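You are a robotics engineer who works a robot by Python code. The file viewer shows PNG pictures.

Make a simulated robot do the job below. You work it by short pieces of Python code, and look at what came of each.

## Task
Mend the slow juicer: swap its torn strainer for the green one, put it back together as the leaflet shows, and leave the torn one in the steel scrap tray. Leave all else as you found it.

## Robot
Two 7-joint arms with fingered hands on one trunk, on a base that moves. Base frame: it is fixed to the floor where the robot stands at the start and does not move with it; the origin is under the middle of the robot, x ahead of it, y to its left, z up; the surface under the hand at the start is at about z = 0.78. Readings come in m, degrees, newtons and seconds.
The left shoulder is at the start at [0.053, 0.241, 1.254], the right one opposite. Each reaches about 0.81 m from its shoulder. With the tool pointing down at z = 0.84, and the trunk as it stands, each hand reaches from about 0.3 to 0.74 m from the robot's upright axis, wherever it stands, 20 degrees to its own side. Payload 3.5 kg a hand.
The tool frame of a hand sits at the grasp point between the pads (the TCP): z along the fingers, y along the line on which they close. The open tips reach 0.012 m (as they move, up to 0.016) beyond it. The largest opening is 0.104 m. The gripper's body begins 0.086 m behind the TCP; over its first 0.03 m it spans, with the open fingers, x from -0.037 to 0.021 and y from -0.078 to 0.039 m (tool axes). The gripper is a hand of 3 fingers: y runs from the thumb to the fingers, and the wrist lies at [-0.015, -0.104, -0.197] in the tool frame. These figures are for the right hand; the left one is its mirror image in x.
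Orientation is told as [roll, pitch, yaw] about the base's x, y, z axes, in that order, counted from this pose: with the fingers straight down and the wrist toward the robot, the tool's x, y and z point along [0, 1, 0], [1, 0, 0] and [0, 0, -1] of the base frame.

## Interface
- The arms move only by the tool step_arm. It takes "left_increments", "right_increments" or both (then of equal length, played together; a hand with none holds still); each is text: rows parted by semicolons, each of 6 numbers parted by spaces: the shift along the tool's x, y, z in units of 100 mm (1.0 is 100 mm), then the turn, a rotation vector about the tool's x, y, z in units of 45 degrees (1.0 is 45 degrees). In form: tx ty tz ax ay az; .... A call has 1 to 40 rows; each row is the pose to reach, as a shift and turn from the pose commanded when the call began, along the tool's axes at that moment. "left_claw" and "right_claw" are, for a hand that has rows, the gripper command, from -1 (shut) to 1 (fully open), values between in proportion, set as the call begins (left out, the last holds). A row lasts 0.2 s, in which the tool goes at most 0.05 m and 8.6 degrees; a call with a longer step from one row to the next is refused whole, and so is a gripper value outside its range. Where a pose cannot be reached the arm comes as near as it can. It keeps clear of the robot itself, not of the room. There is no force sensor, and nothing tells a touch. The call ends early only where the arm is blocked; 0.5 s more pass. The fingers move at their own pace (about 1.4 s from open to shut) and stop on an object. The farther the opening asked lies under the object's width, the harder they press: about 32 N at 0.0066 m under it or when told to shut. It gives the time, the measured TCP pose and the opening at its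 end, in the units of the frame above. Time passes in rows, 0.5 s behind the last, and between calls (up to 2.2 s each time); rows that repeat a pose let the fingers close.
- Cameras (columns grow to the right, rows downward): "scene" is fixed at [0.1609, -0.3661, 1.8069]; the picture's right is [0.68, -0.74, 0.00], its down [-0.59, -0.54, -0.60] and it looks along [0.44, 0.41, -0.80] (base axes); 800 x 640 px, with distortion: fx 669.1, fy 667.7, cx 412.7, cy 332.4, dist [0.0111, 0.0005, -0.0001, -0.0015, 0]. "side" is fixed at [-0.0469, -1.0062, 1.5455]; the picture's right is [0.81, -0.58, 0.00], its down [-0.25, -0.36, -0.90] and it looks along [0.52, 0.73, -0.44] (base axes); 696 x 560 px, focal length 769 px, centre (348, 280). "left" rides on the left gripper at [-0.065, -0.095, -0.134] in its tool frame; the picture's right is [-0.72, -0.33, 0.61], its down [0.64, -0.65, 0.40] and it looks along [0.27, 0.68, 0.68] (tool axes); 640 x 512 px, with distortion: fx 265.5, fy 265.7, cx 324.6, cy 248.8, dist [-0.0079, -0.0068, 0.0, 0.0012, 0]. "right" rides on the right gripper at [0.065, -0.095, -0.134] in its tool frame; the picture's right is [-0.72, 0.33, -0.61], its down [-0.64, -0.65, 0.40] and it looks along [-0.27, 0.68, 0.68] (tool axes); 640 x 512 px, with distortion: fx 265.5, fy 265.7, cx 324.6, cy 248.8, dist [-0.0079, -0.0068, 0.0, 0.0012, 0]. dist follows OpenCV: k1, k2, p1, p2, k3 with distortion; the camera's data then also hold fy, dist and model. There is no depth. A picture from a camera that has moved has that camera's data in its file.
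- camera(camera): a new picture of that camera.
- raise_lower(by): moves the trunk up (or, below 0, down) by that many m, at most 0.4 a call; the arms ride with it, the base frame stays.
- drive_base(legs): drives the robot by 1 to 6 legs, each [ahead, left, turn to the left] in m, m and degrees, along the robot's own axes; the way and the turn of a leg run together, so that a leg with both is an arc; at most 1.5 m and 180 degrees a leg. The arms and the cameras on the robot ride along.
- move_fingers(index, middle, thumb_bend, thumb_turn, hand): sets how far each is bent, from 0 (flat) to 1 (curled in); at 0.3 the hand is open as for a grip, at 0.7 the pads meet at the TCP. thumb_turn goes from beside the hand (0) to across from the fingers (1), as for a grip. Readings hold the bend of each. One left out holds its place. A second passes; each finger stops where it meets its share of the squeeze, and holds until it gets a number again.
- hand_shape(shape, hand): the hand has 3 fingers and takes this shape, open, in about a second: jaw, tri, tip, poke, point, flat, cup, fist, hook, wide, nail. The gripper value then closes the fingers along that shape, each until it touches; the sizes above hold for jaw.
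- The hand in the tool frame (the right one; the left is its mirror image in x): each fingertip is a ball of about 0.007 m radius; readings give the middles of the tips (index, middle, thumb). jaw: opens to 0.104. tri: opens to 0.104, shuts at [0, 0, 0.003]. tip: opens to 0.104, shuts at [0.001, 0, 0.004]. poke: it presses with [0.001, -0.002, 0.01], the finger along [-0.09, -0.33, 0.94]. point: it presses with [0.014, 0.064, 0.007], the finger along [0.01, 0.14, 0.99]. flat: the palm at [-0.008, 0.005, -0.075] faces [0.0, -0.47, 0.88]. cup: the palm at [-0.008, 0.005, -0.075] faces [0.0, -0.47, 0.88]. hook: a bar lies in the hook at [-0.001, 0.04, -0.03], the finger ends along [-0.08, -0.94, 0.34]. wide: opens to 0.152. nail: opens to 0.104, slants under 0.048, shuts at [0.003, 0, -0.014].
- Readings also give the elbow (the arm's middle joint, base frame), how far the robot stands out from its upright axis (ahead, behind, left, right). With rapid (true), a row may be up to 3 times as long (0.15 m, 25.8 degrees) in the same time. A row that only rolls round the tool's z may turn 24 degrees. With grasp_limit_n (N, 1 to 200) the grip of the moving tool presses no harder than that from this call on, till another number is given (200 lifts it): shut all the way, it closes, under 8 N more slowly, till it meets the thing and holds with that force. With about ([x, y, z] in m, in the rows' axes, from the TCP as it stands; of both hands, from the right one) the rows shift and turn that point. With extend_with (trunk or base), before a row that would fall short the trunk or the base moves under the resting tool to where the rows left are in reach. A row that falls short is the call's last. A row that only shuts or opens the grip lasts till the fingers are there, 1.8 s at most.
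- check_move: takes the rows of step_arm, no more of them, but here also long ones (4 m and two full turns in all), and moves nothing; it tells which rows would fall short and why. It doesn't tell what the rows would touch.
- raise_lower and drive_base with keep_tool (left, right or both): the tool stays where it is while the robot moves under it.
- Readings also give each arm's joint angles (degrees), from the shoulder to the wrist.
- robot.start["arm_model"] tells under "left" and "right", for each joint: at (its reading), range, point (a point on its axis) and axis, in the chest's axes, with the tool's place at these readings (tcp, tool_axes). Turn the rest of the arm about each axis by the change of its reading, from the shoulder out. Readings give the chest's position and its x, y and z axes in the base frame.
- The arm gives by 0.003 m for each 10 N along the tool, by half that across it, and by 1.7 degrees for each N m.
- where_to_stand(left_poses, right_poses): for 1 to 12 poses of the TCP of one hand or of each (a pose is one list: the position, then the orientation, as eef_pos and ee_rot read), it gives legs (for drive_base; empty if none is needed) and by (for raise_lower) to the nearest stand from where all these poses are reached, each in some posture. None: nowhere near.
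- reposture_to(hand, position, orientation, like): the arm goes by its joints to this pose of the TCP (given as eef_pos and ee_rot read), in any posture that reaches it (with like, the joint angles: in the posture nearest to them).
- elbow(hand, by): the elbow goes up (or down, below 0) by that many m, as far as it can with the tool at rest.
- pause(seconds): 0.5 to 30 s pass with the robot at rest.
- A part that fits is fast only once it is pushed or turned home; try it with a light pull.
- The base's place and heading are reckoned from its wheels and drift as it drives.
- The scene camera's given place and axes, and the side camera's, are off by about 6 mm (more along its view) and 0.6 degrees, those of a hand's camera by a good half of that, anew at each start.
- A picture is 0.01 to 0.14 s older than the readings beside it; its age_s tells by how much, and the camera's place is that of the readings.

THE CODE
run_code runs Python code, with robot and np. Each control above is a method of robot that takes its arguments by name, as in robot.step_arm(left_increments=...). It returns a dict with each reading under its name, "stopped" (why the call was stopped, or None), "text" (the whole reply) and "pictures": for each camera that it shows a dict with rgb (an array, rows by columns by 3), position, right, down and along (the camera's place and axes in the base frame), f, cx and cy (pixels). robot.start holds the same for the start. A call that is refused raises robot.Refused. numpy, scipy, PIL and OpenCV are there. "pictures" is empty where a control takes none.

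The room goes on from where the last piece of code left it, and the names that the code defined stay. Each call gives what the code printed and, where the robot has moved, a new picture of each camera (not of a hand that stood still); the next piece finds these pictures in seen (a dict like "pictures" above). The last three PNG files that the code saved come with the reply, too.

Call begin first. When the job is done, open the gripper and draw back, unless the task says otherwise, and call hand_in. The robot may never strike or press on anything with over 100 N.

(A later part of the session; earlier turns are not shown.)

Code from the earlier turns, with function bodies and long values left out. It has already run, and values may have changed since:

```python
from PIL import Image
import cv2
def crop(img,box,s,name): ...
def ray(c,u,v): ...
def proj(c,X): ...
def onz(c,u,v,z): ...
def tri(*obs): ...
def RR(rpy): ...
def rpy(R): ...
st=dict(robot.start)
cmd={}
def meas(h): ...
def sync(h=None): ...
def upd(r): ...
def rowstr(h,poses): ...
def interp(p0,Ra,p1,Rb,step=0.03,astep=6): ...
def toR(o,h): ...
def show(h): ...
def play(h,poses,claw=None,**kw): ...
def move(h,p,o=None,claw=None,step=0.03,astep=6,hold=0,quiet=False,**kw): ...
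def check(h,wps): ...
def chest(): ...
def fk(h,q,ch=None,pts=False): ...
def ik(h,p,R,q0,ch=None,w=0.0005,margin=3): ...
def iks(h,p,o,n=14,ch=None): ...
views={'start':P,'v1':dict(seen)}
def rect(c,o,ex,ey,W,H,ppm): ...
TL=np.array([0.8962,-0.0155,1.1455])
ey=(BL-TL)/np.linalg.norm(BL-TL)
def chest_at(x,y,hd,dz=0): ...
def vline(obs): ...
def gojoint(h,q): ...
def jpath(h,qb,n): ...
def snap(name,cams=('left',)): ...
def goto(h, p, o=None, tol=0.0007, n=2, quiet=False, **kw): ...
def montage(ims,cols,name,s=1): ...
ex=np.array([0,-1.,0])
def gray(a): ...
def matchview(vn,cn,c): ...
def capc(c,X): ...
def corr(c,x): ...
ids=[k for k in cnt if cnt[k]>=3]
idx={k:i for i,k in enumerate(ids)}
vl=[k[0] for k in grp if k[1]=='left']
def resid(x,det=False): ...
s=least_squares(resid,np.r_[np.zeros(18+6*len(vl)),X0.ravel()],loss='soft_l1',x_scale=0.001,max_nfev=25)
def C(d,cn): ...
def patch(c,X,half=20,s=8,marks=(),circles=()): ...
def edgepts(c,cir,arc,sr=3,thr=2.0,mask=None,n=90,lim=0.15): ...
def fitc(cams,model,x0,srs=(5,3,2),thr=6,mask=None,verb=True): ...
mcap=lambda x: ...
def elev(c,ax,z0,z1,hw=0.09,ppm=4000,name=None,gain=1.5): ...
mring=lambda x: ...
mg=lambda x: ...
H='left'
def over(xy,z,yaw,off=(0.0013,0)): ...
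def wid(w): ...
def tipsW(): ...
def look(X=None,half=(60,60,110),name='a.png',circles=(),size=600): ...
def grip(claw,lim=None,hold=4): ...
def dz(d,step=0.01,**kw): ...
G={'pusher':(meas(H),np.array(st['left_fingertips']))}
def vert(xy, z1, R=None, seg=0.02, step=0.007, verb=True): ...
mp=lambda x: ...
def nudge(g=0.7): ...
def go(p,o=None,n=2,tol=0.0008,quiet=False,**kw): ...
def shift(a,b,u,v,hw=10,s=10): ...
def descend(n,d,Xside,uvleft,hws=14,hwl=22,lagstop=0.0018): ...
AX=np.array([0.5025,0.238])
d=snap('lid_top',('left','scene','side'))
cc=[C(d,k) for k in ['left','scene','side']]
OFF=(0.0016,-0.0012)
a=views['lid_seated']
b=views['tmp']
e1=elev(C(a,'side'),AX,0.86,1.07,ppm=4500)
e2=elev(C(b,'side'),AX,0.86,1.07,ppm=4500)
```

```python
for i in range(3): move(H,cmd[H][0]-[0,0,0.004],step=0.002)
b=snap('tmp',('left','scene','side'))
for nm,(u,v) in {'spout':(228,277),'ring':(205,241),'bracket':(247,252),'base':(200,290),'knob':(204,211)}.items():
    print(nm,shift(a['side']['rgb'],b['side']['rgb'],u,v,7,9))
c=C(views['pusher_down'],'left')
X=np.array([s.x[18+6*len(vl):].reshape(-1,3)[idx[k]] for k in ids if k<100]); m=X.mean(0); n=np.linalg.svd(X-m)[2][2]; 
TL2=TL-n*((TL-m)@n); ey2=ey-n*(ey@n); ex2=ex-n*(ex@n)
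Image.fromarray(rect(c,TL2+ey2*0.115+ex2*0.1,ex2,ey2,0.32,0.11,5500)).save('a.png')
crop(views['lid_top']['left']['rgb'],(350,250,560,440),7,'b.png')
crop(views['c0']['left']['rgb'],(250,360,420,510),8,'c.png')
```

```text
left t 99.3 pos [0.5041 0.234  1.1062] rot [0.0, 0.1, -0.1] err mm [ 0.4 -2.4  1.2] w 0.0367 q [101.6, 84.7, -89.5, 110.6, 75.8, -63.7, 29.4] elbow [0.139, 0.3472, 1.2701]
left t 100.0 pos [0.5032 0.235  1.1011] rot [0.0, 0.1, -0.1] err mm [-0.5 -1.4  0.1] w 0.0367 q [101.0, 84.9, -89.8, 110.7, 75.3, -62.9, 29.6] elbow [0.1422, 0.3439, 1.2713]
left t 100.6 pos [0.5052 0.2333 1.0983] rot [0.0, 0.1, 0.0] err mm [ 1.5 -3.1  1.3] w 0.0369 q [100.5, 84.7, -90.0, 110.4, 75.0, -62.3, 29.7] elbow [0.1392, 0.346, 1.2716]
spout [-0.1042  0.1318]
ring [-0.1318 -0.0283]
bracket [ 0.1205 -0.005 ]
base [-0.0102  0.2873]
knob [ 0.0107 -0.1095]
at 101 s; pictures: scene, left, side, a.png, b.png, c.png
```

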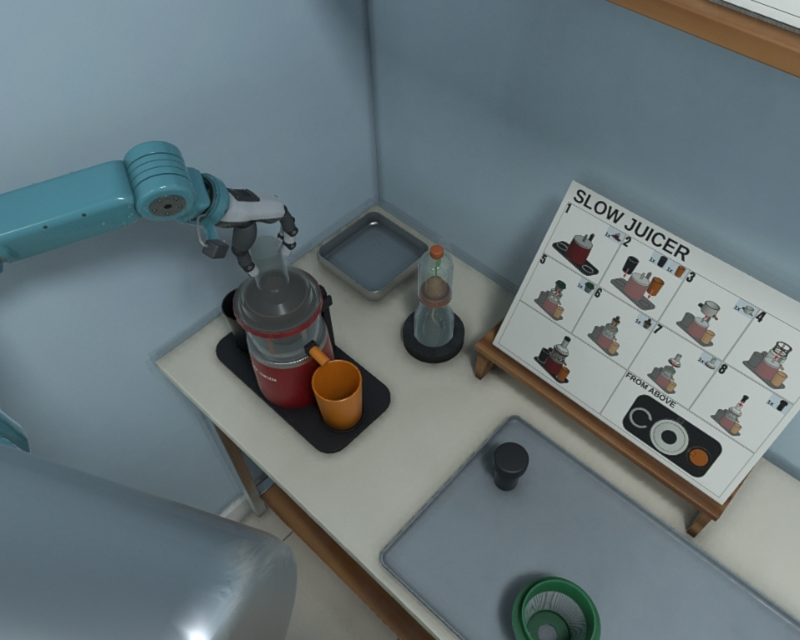

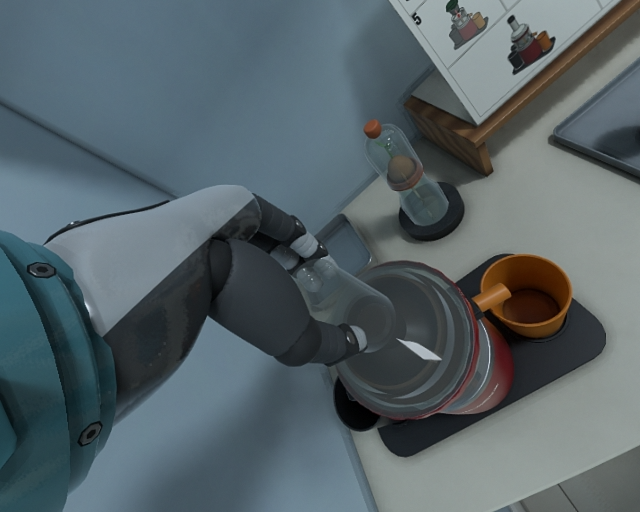

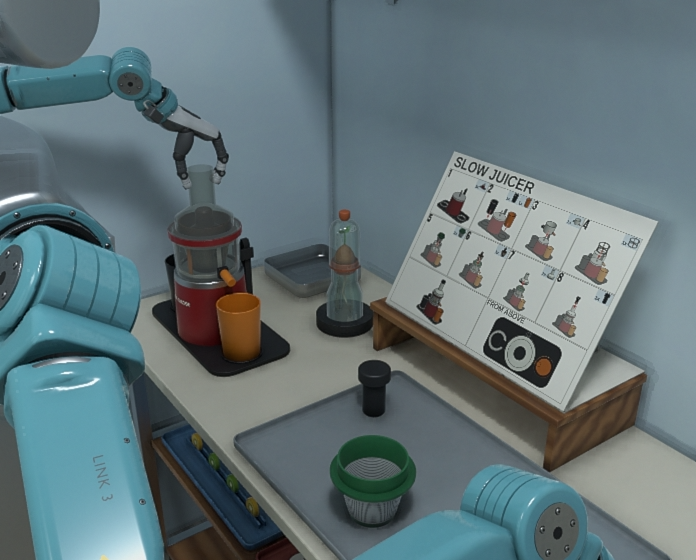

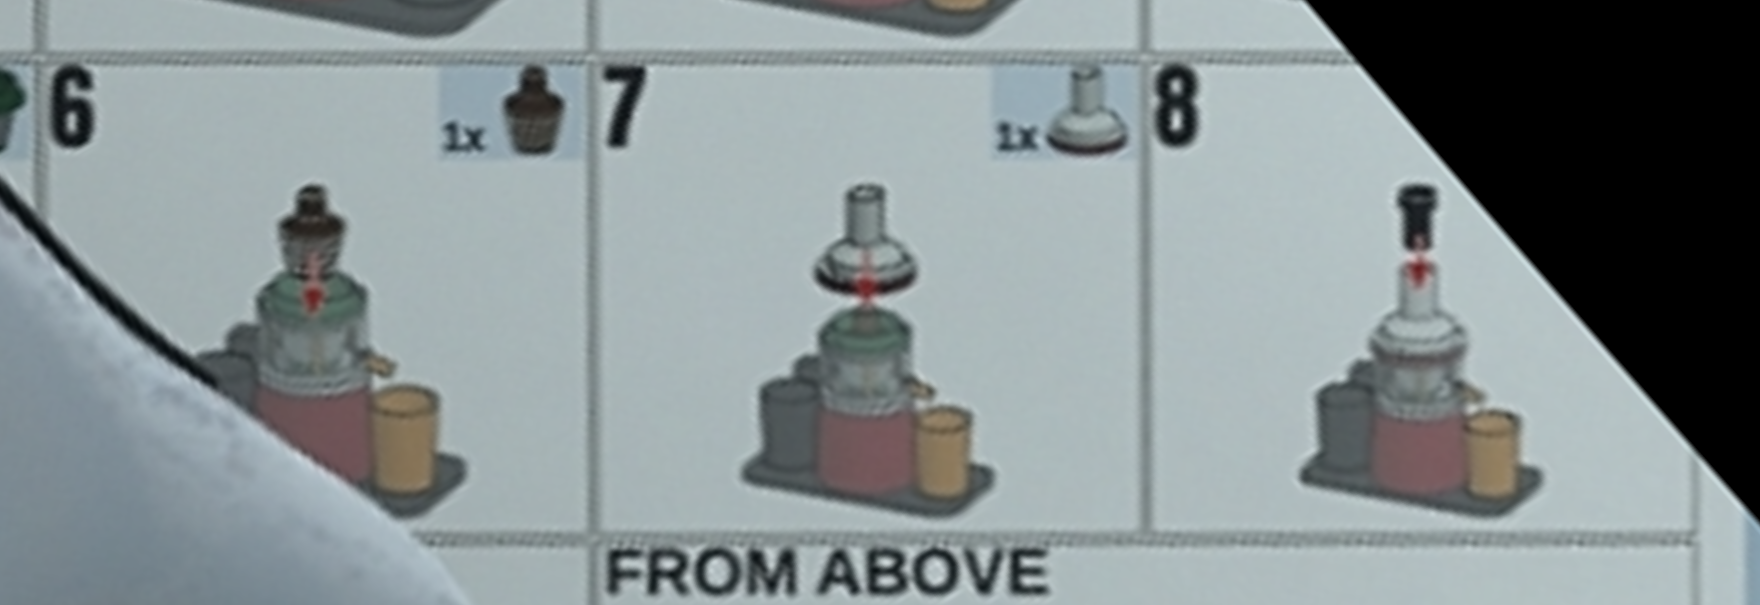

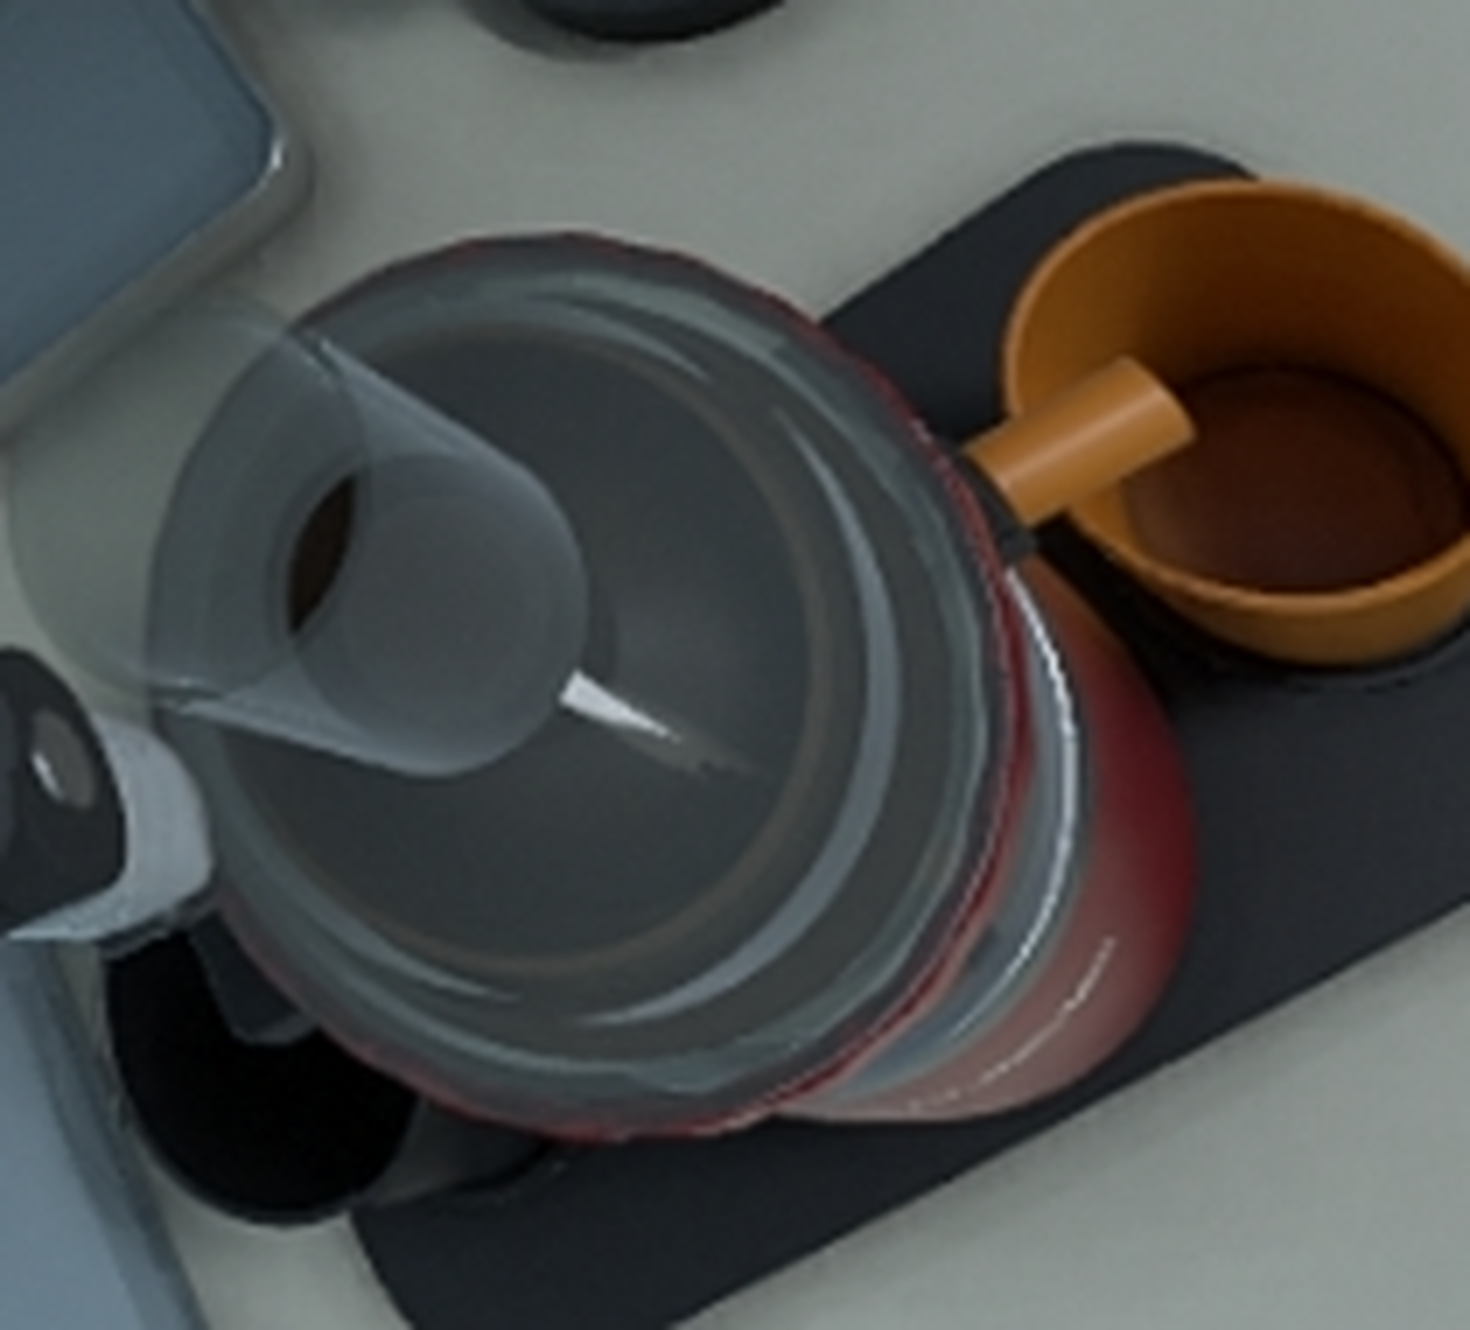

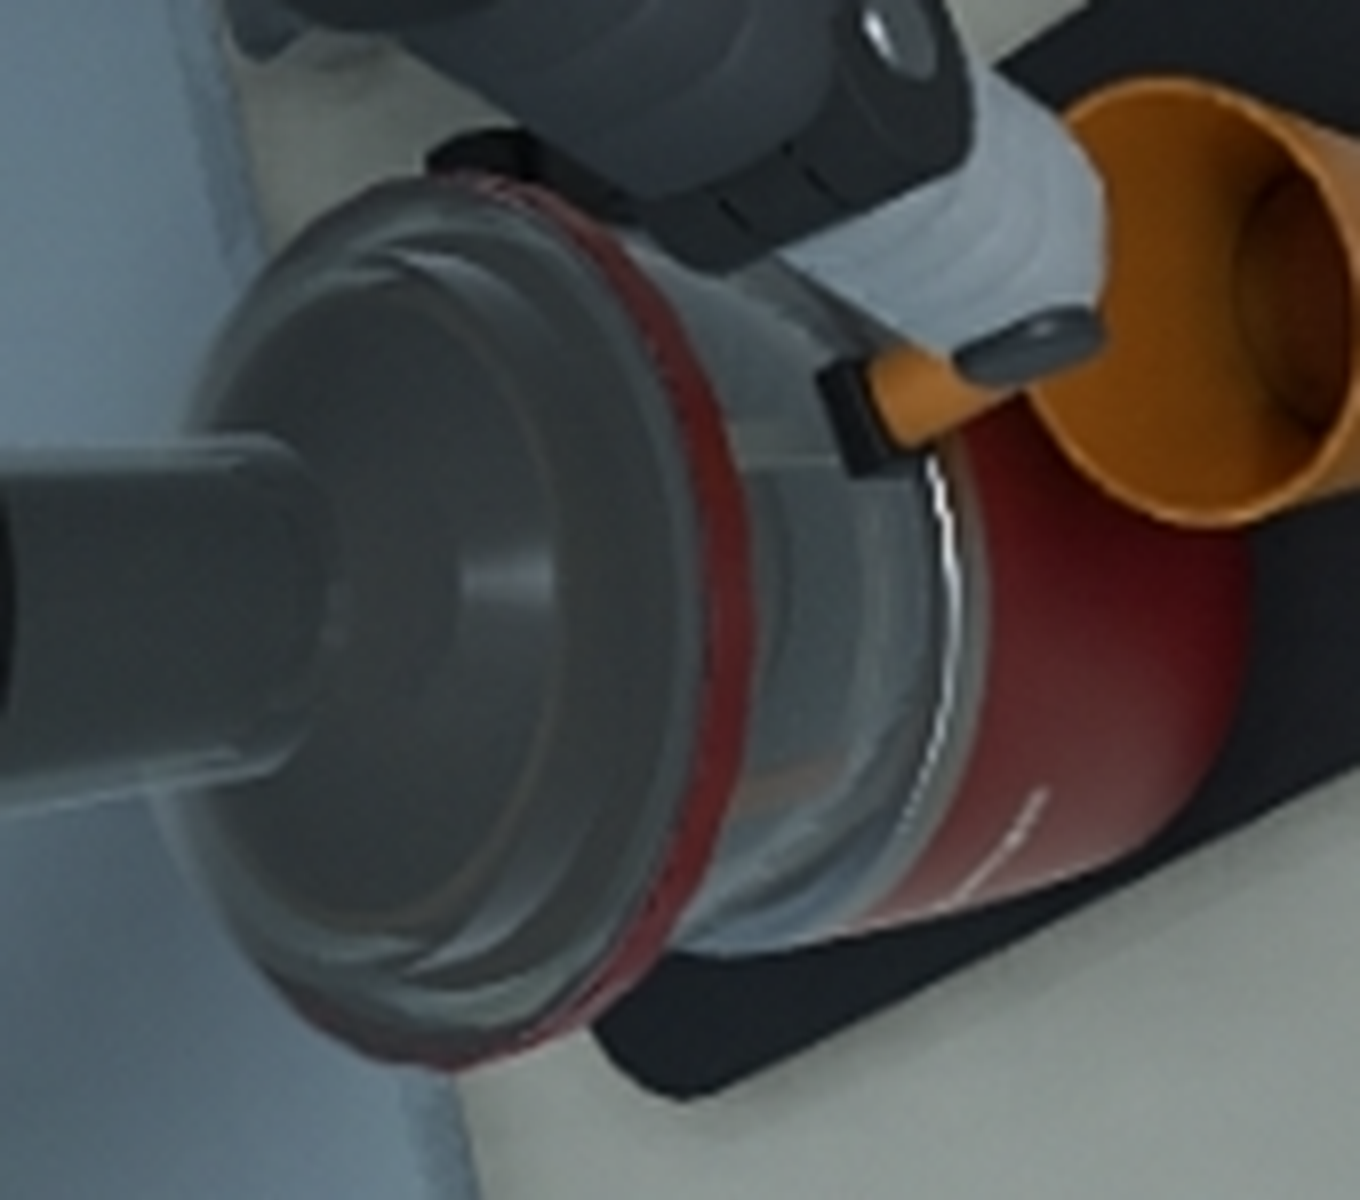

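```python
def parts(a=None,b=None):
    a=views['lid_seated'] if a is None else a
    b=snap('tmp',('left','scene','side')) if b is None else b
    print({nm:tuple(np.round(shift(a['side']['rgb'],b['side']['rgb'],u,v,7,12),1)) for nm,(u,v) in {'spout':(228,277),'ring':(205,241),'bracket':(247,252),'base':(183,303),'knob':(204,211)}.items()})
grip(wid(0.062),hold=2)
AX=np.array([0.5023,0.2375])
go(*over(AX,1.097,0,(0.0013,-0.0015)),n=4,tol=0.0007)
grip(-1,10)
parts()
for i in range(3):
    move(H,cmd[H][0]+[0,0,0.003],step=0.002); parts()
print(st['left_fingertips'])
look(meas(H)[0]-[0,0,0.09],half=(75,75,130));
```

```text
w 0.063 [[-0.0055, 0.0382, 0.0038], [0.0103, 0.0377, 0.0034], [0.0003, -0.0384, 0.0028]] [0.46, 0.46, 0.46, 1.0] [0.5029, 0.2328, 1.0968] [0.0, 0.0, 0.0]
left t 104.3 pos [0.5031 0.2353 1.0972] rot [0.0, 0.0, -0.1] err mm [-0.7 -0.9  0.2] w 0.0631 q [100.3, 85.1, -89.9, 110.7, 75.0, -62.1, 29.5] elbow [0.137, 0.3464, 1.2708]
w 0.0416 [[-0.0057, 0.0258, 0.0041], [0.0116, 0.0262, 0.0036], [-0.0001, -0.0297, 0.0026]] [0.55, 0.55, 0.54, 1.0] [0.5032, 0.2352, 1.0969] [0.0, 0.0, 0.0]
{'spout': (np.float64(-0.1), np.float64(0.1)), 'ring': (np.float64(-0.4), np.float64(0.0)), 'bracket': (np.float64(0.1), np.float64(-0.0)), 'base': (np.float64(0.0), np.float64(0.0)), 'knob': (np.float64(-0.0), np.float64(-0.0))}
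left t 107.3 pos [0.5037 0.2353 1.0977] rot [0.0, 0.1, 0.0] err mm [-0.1 -0.9 -2.3] w 0.0411 q [100.4, 85.0, -89.7, 110.6, 75.1, -62.4, 29.6] elbow [0.1387, 0.3464, 1.27]
{'spout': (np.float64(-0.1), np.float64(0.1)), 'ring': (np.float64(-1.3), np.float64(-0.1)), 'bracket': (np.float64(0.1), np.float64(0.0)), 'base': (np.float64(0.0), np.float64(-0.0)), 'knob': (np.float64(0.0), np.float64(-0.2))}
left t 107.9 pos [0.5027 0.2356 1.0999] rot [0.0, 0.1, 0.0] err mm [-1.1 -0.6 -3.1] w 0.0409 q [100.6, 85.0, -89.4, 110.7, 75.2, -62.8, 29.6] elbow [0.1395, 0.3458, 1.2706]
{'spout': (np.float64(-0.3), np.float64(-0.8)), 'ring': (np.float64(-2.1), np.float64(-1.2)), 'bracket': (np.float64(-0.0), np.float64(-1.2)), 'base': (np.float64(0.0), np.float64(0.0)), 'knob': (np.float64(-0.1), np.float64(-1.4))}
left t 108.8 pos [0.5028 0.2362 1.1067] rot [0.0, 0.0, 0.0] err mm [-1.   0.   0.7] w 0.0409 q [101.0, 85.0, -88.8, 110.6, 75.8, -63.6, 29.2] elbow [0.1404, 0.3446, 1.2675]
{'spout': (np.float64(-0.6), np.float64(-4.2)), 'ring': (np.float64(-4.2), np.float64(-4.3)), 'bracket': (np.float64(-0.3), np.float64(-4.0)), 'base': (np.float64(0.0), np.float64(-0.0)), 'knob': (np.float64(-0.3), np.float64(-4.4))}
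[[-0.0057, 0.0258, 0.0041], [0.0116, 0.0262, 0.0036], [-0.0001, -0.0297, 0.0026]]
at 109 s; pictures: scene, left, side, a.png
```

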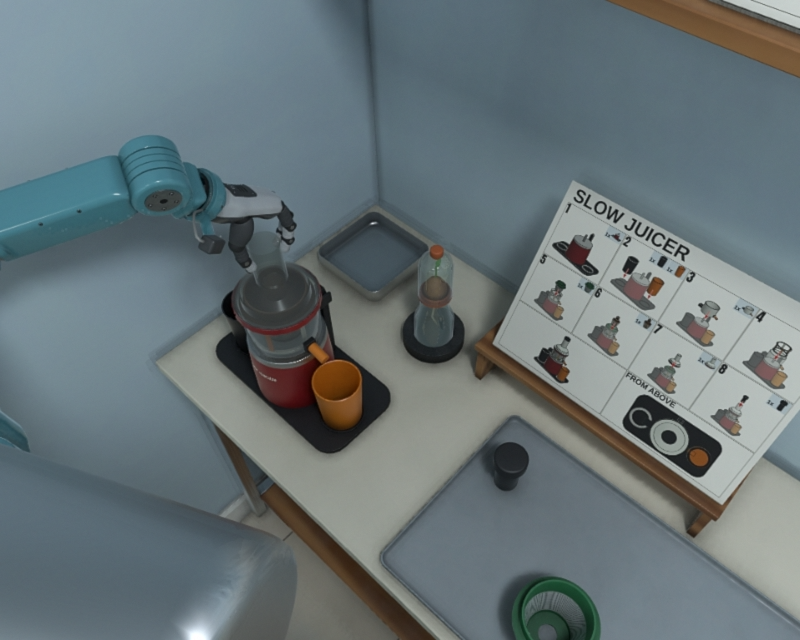

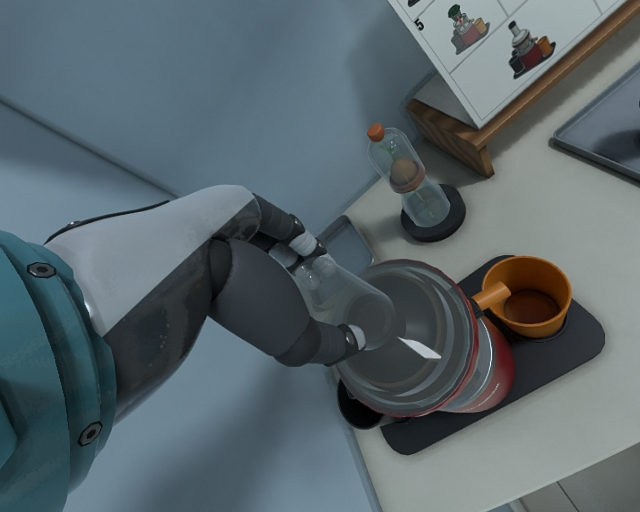

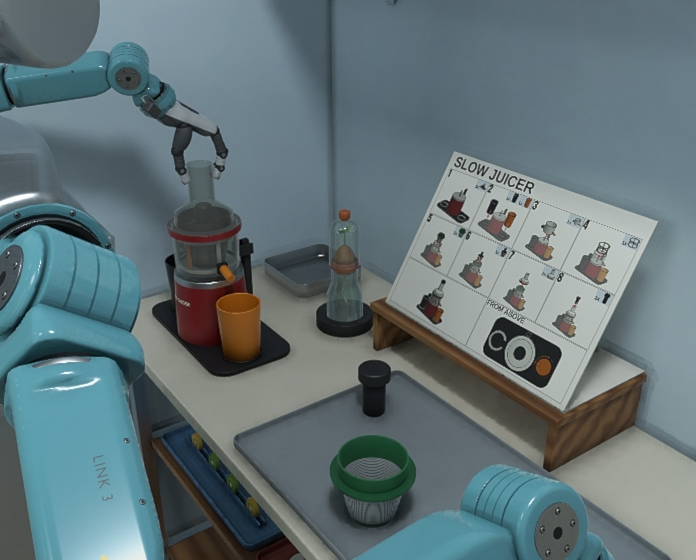

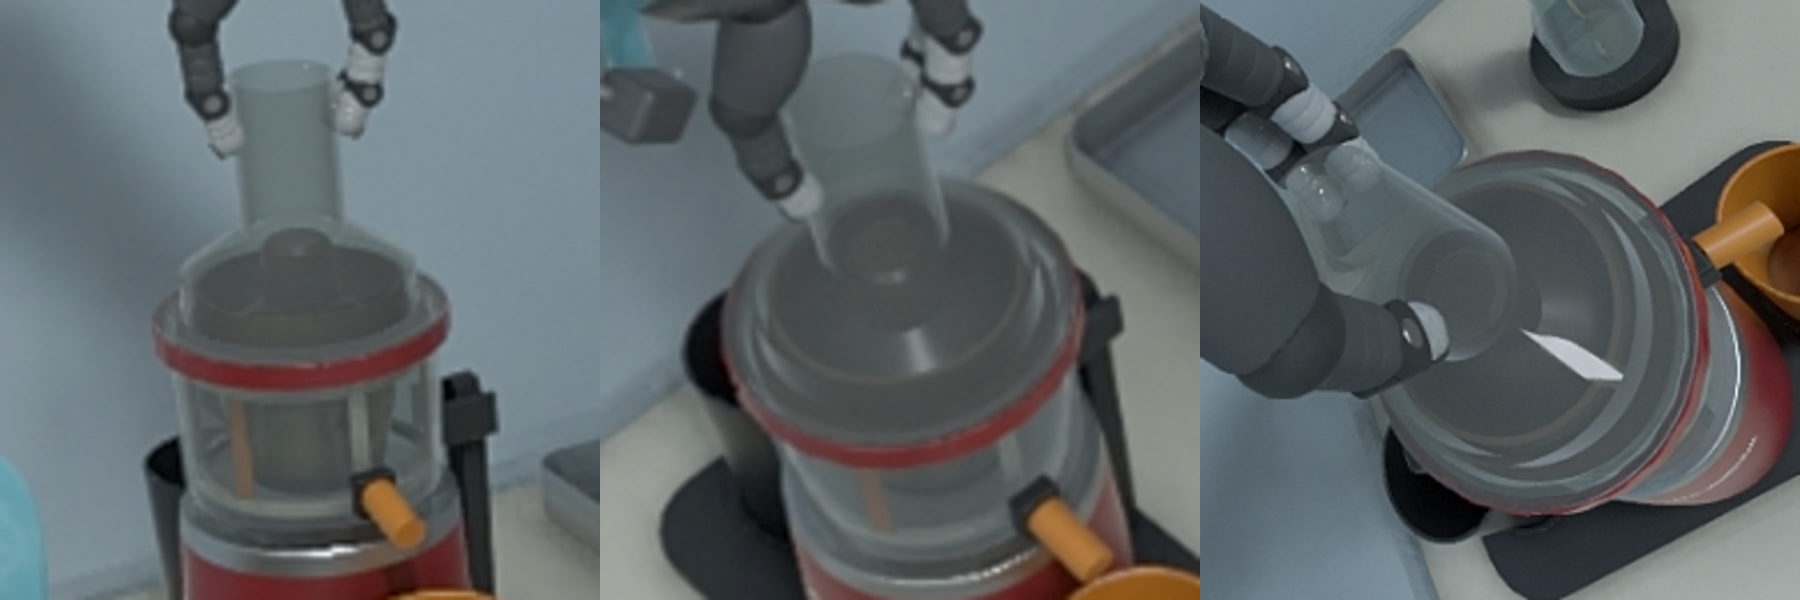

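```python
def parts(a=None,b=None):
    a=views['lid_seated'] if a is None else a
    b=snap('tmp',('left','scene','side')) if b is None else b
    print('     ',' '.join('%s %.1f,%.1f'%(nm,*shift(a['side']['rgb'],b['side']['rgb'],u,v,hw,12)) for nm,(u,v,hw) in {'spout':(228,277,7),'ringL':(172,236,6),'bracket':(247,252,7),'base':(183,303,7),'knob':(204,211,7)}.items())); return b
for i in range(3): move(H,cmd[H][0]-[0,0,0.003],step=0.002,quiet=True)
show(H); parts()
grip(-1,16,hold=1)
tw=[parts()]
OL=(0.0016,-0.0017)
for yaw in [4,8,12,16,20]:
    move(H,*over(AX,1.097,yaw,OL),astep=2); print('     ',st['left_fingertips']); tw.append(parts())
montage([np.array(Image.fromarray(t['left']['rgb']).crop((300,240,530,440)).resize((690,600),Image.BICUBIC)) for t in tw],3,'a.png')
```

```text
left t 111.4 pos [0.5044 0.2347 1.099 ] rot [-0.1, 0.0, 0.0] err mm [ 0.6 -1.5  2. ] w 0.0409 q [100.0, 85.0, -89.3, 110.6, 75.0, -62.3, 29.6] elbow [0.1364, 0.3466, 1.2668]
      spout 0.1,-0.1 ringL 0.3,-0.3 bracket 0.3,-0.2 base 0.0,-0.0 knob 0.2,-0.2
w 0.0388 [[-0.0057, 0.0258, 0.0041], [0.0112, 0.026, 0.0038], [-0.0009, -0.0295, 0.0036]] [0.56, 0.55, 0.55, 1.0] [0.5045, 0.2347, 1.099] [0.0, 0.0, 0.0]
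      spout 0.1,-0.0 ringL 0.4,-0.4 bracket 0.3,-0.1 base 0.0,0.0 knob 0.4,-0.2
left t 112.7 pos [0.5044 0.2358 1.0977] rot [0.0, -0.3, 4.0] err mm [ 0.3 -0.2  0.7] w 0.0383 q [99.9, 84.9, -89.1, 112.0, 72.0, -63.8, 35.4] elbow [0.1375, 0.3468, 1.2676]
      [[-0.0069, 0.0263, 0.0039], [0.0106, 0.0259, 0.0042], [0.0002, -0.0297, 0.0029]]
      spout 2.0,-0.8 ringL 0.8,0.0 bracket 0.3,-0.9 base 0.0,-0.0 knob 0.6,-0.2
left t 114.1 pos [0.503  0.2368 1.0988] rot [-0.1, -0.3, 7.7] err mm [-1.2  0.6  1.8] w 0.0379 q [99.6, 84.5, -88.9, 112.6, 69.7, -65.4, 40.2] elbow [0.1401, 0.3451, 1.2696]
      [[-0.0077, 0.0252, 0.0039], [0.0106, 0.0259, 0.0042], [0.0014, -0.03, 0.0033]]
      spout 1.9,-1.0 ringL 0.8,-0.0 bracket 0.3,-1.1 base 0.0,0.0 knob 0.0,-0.6
left t 114.8 pos [0.5033 0.2365 1.0987] rot [0.0, -0.2, 11.6] err mm [-1.   0.2  1.7] w 0.0377 q [99.4, 83.8, -88.7, 113.5, 67.1, -67.7, 45.9] elbow [0.1429, 0.3444, 1.2682]
      [[-0.0079, 0.0244, 0.0039], [0.0106, 0.0259, 0.0042], [0.0034, -0.0301, 0.0029]]
      spout 2.0,-1.0 ringL -0.1,-0.7 bracket 0.3,-1.0 base 0.0,-0.0 knob 0.1,-0.6
left t 115.5 pos [0.5033 0.2367 1.0986] rot [-0.2, -0.2, 15.5] err mm [-1.1  0.3  1.6] w 0.0377 q [99.3, 83.1, -88.5, 114.2, 64.9, -70.0, 50.9] elbow [0.1454, 0.3442, 1.2687]
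      [[-0.0079, 0.0244, 0.0039], [0.0108, 0.0264, 0.0039], [0.0009, -0.0302, 0.0033]]
      spout 2.0,-0.9 ringL 0.8,-0.0 bracket 0.3,-1.0 base 0.0,-0.0 knob 0.4,-0.5
left t 116.1 pos [0.5031 0.2363 1.0984] rot [-0.2, -0.2, 19.4] err mm [-1.3 -0.3  1.4] w 0.0384 q [99.1, 82.3, -88.4, 114.8, 63.0, -72.5, 55.8] elbow [0.1522, 0.3395, 1.267]
      [[-0.0072, 0.0247, 0.0041], [0.0115, 0.026, 0.0039], [-0.0018, -0.0291, 0.0032]]
      spout 2.2,-0.4 ringL 0.7,0.2 bracket 0.3,-0.9 base 0.0,-0.0 knob 0.6,-0.1
at 116 s; pictures: scene, left, side
```

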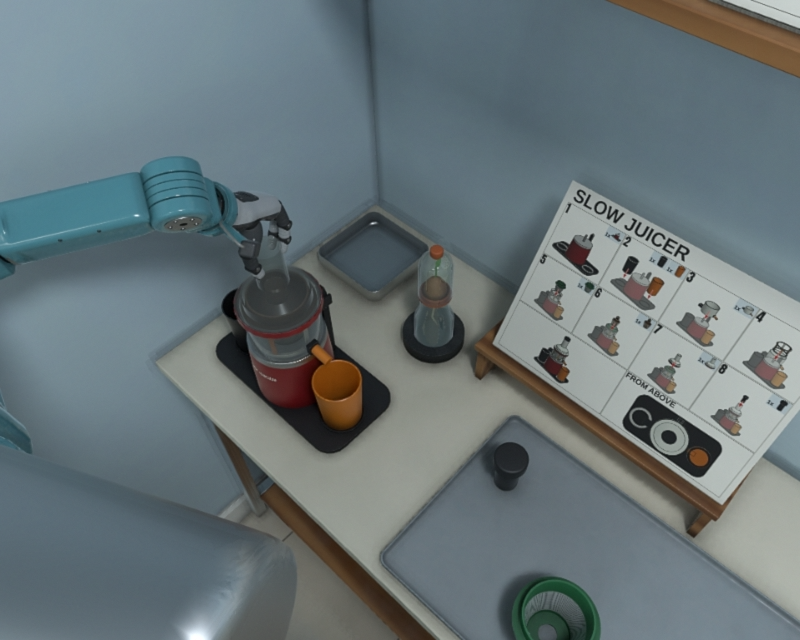

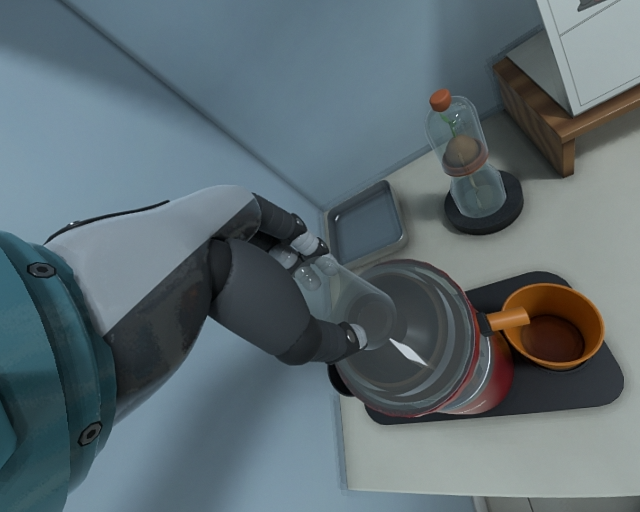

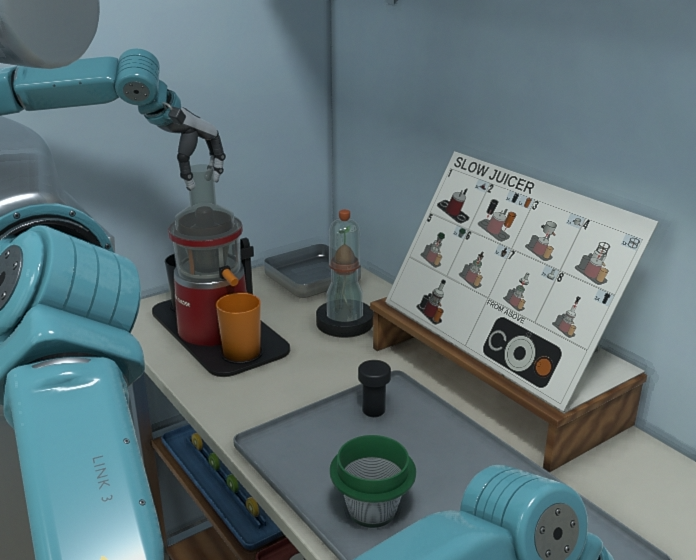

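```python
def unwrap(c,ctr,z,r0,r1,n=1440,m=120):
    a=np.radians(np.arange(n)*360/n); r=np.linspace(r1,r0,m); A,Rr=np.meshgrid(a,r)
    X=np.stack([ctr[0]+Rr*np.cos(A),ctr[1]+Rr*np.sin(A),z+0*A],-1).reshape(-1,3)
    uv=proj(c,X).astype(np.float32).reshape(m,n,2)
    return cv2.remap(c['rgb'],uv[...,0],uv[...,1],cv2.INTER_CUBIC)
im=np.vstack([unwrap(C(t,'left'),AX,1.0055,0.05,0.074,1800,130) for t in tw]); Image.fromarray(np.clip(im*1.7,0,255).astype(np.uint8)).save('a.png')
montage([np.array(Image.fromarray(t['left']['rgb']).crop((300,240,530,440)).resize((644,560),Image.BICUBIC)) for t in tw],3,'b.png')
```

```text
at 116 s; pictures: a.png, b.png
```

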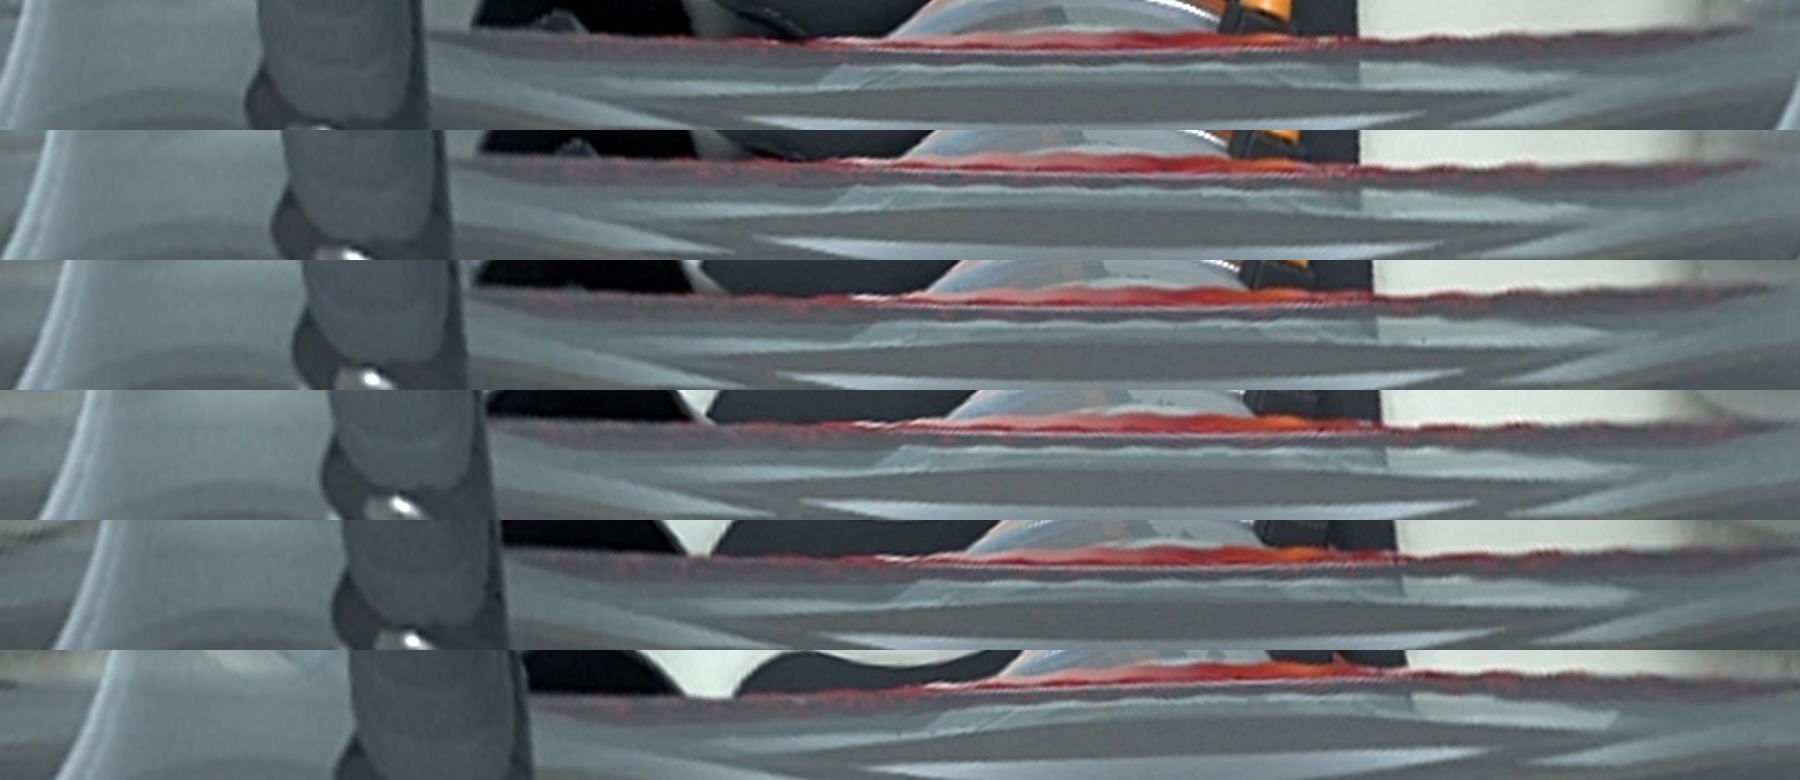

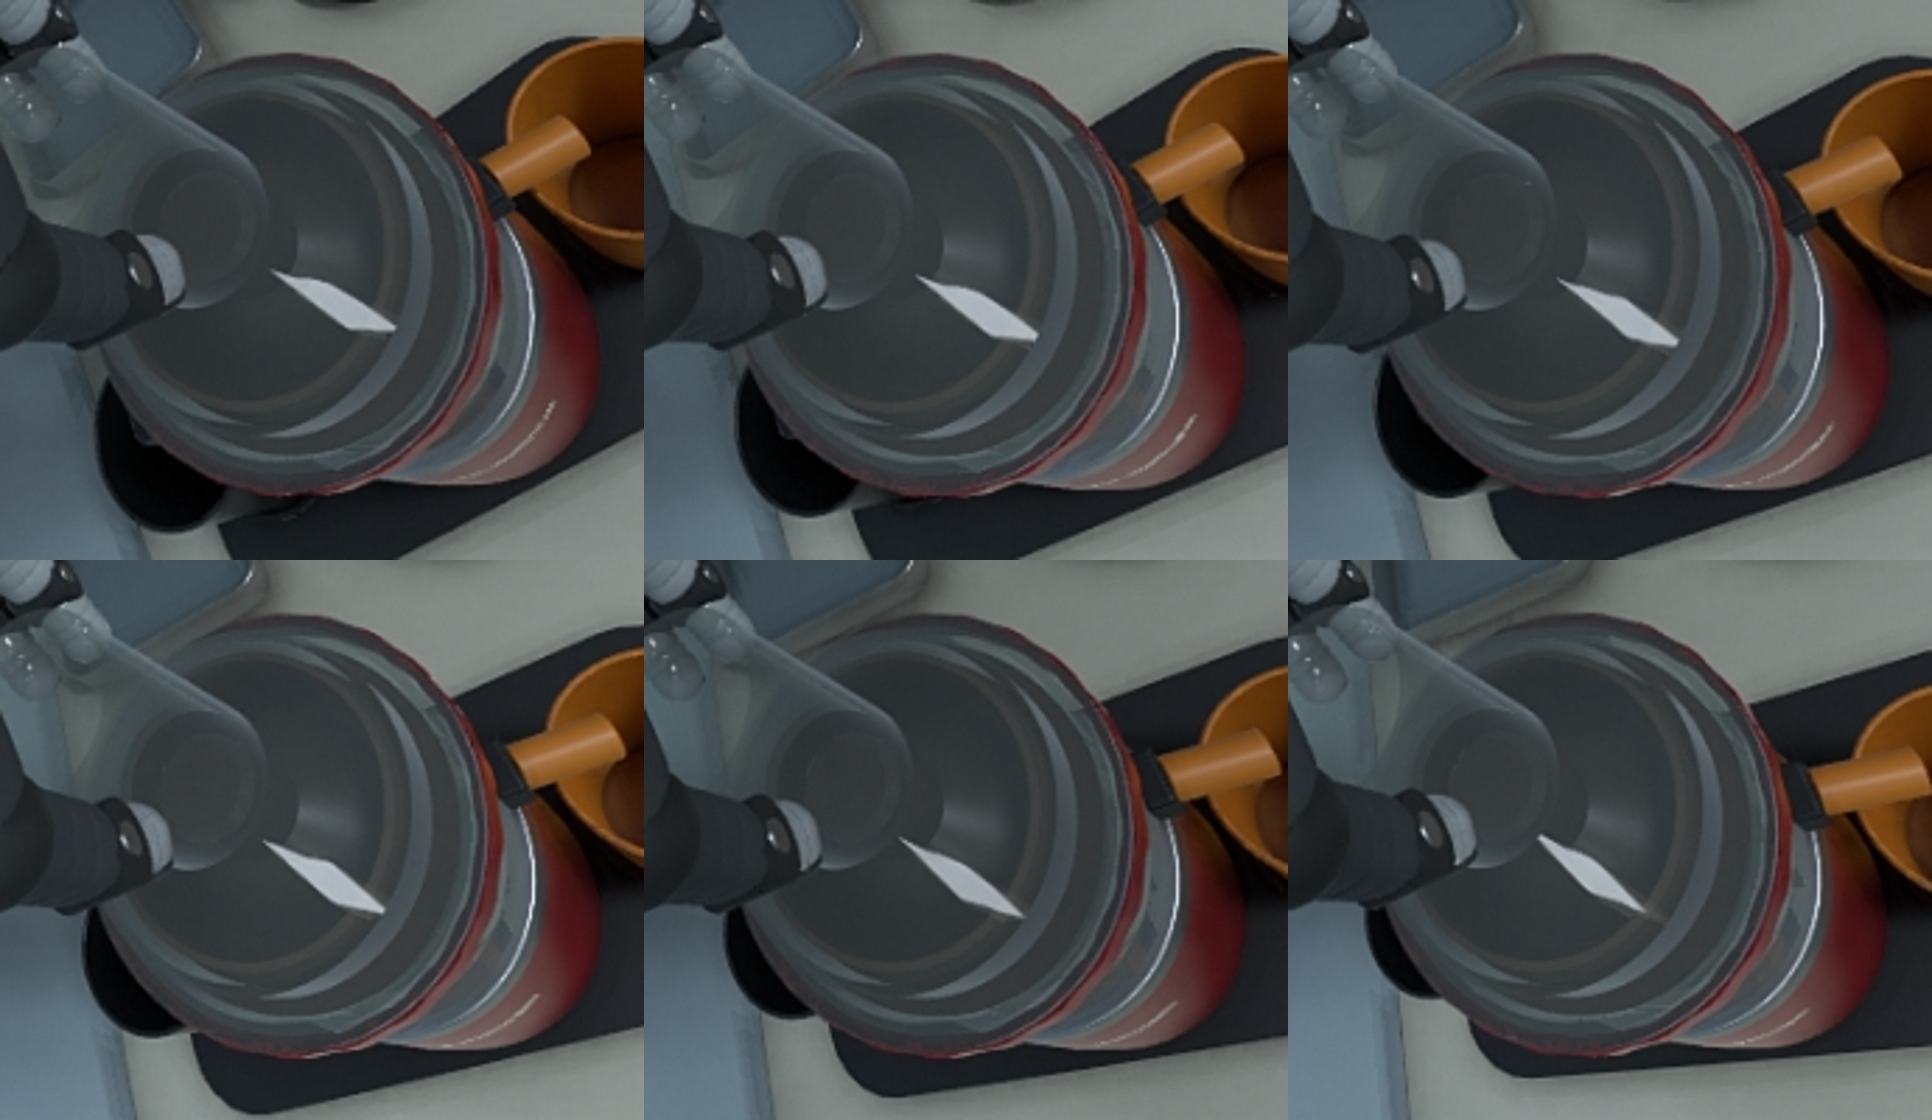

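```python
for i in range(3):
    move(H,cmd[H][0]+[0,0,0.003],step=0.002); parts()
print(st['left_fingertips'])
look(meas(H)[0]-[0,0,0.09],half=(75,75,130));
```

```text
left t 116.7 pos [0.5032 0.2369 1.0991] rot [-0.2, 0.1, 19.5] err mm [-1.2  0.3 -0.9] w 0.0379 q [99.2, 82.2, -88.2, 114.8, 63.2, -72.9, 55.8] elbow [0.1527, 0.3402, 1.2681]
      spout 2.2,-0.5 ringL 0.8,0.1 bracket 0.3,-0.9 base 0.0,-0.0 knob 0.5,-0.1
left t 117.4 pos [0.5038 0.2357 1.1024] rot [-0.2, 0.0, 19.6] err mm [-0.6 -0.9 -0.6] w 0.0378 q [99.4, 82.2, -87.9, 114.9, 63.3, -73.3, 55.9] elbow [0.1538, 0.3403, 1.2724]
      spout 2.0,-1.6 ringL 0.8,-1.1 bracket 0.3,-2.1 base 0.0,0.0 knob 0.3,-1.6
left t 118.9 pos [0.5046 0.2357 1.1054] rot [-0.2, -0.2, 19.9] err mm [ 0.2 -0.9 -0.6] w 0.0378 q [99.8, 82.0, -87.5, 114.7, 63.7, -74.0, 55.7] elbow [0.1536, 0.3404, 1.268]
      spout 1.8,-3.7 ringL -0.1,-3.8 bracket 0.2,-4.0 base 0.0,-0.0 knob 0.1,-3.8
[[-0.0065, 0.0268, 0.004], [0.0119, 0.0256, 0.0033], [-0.0021, -0.0297, 0.0035]]
at 119 s; pictures: scene, left, side, a.png
```

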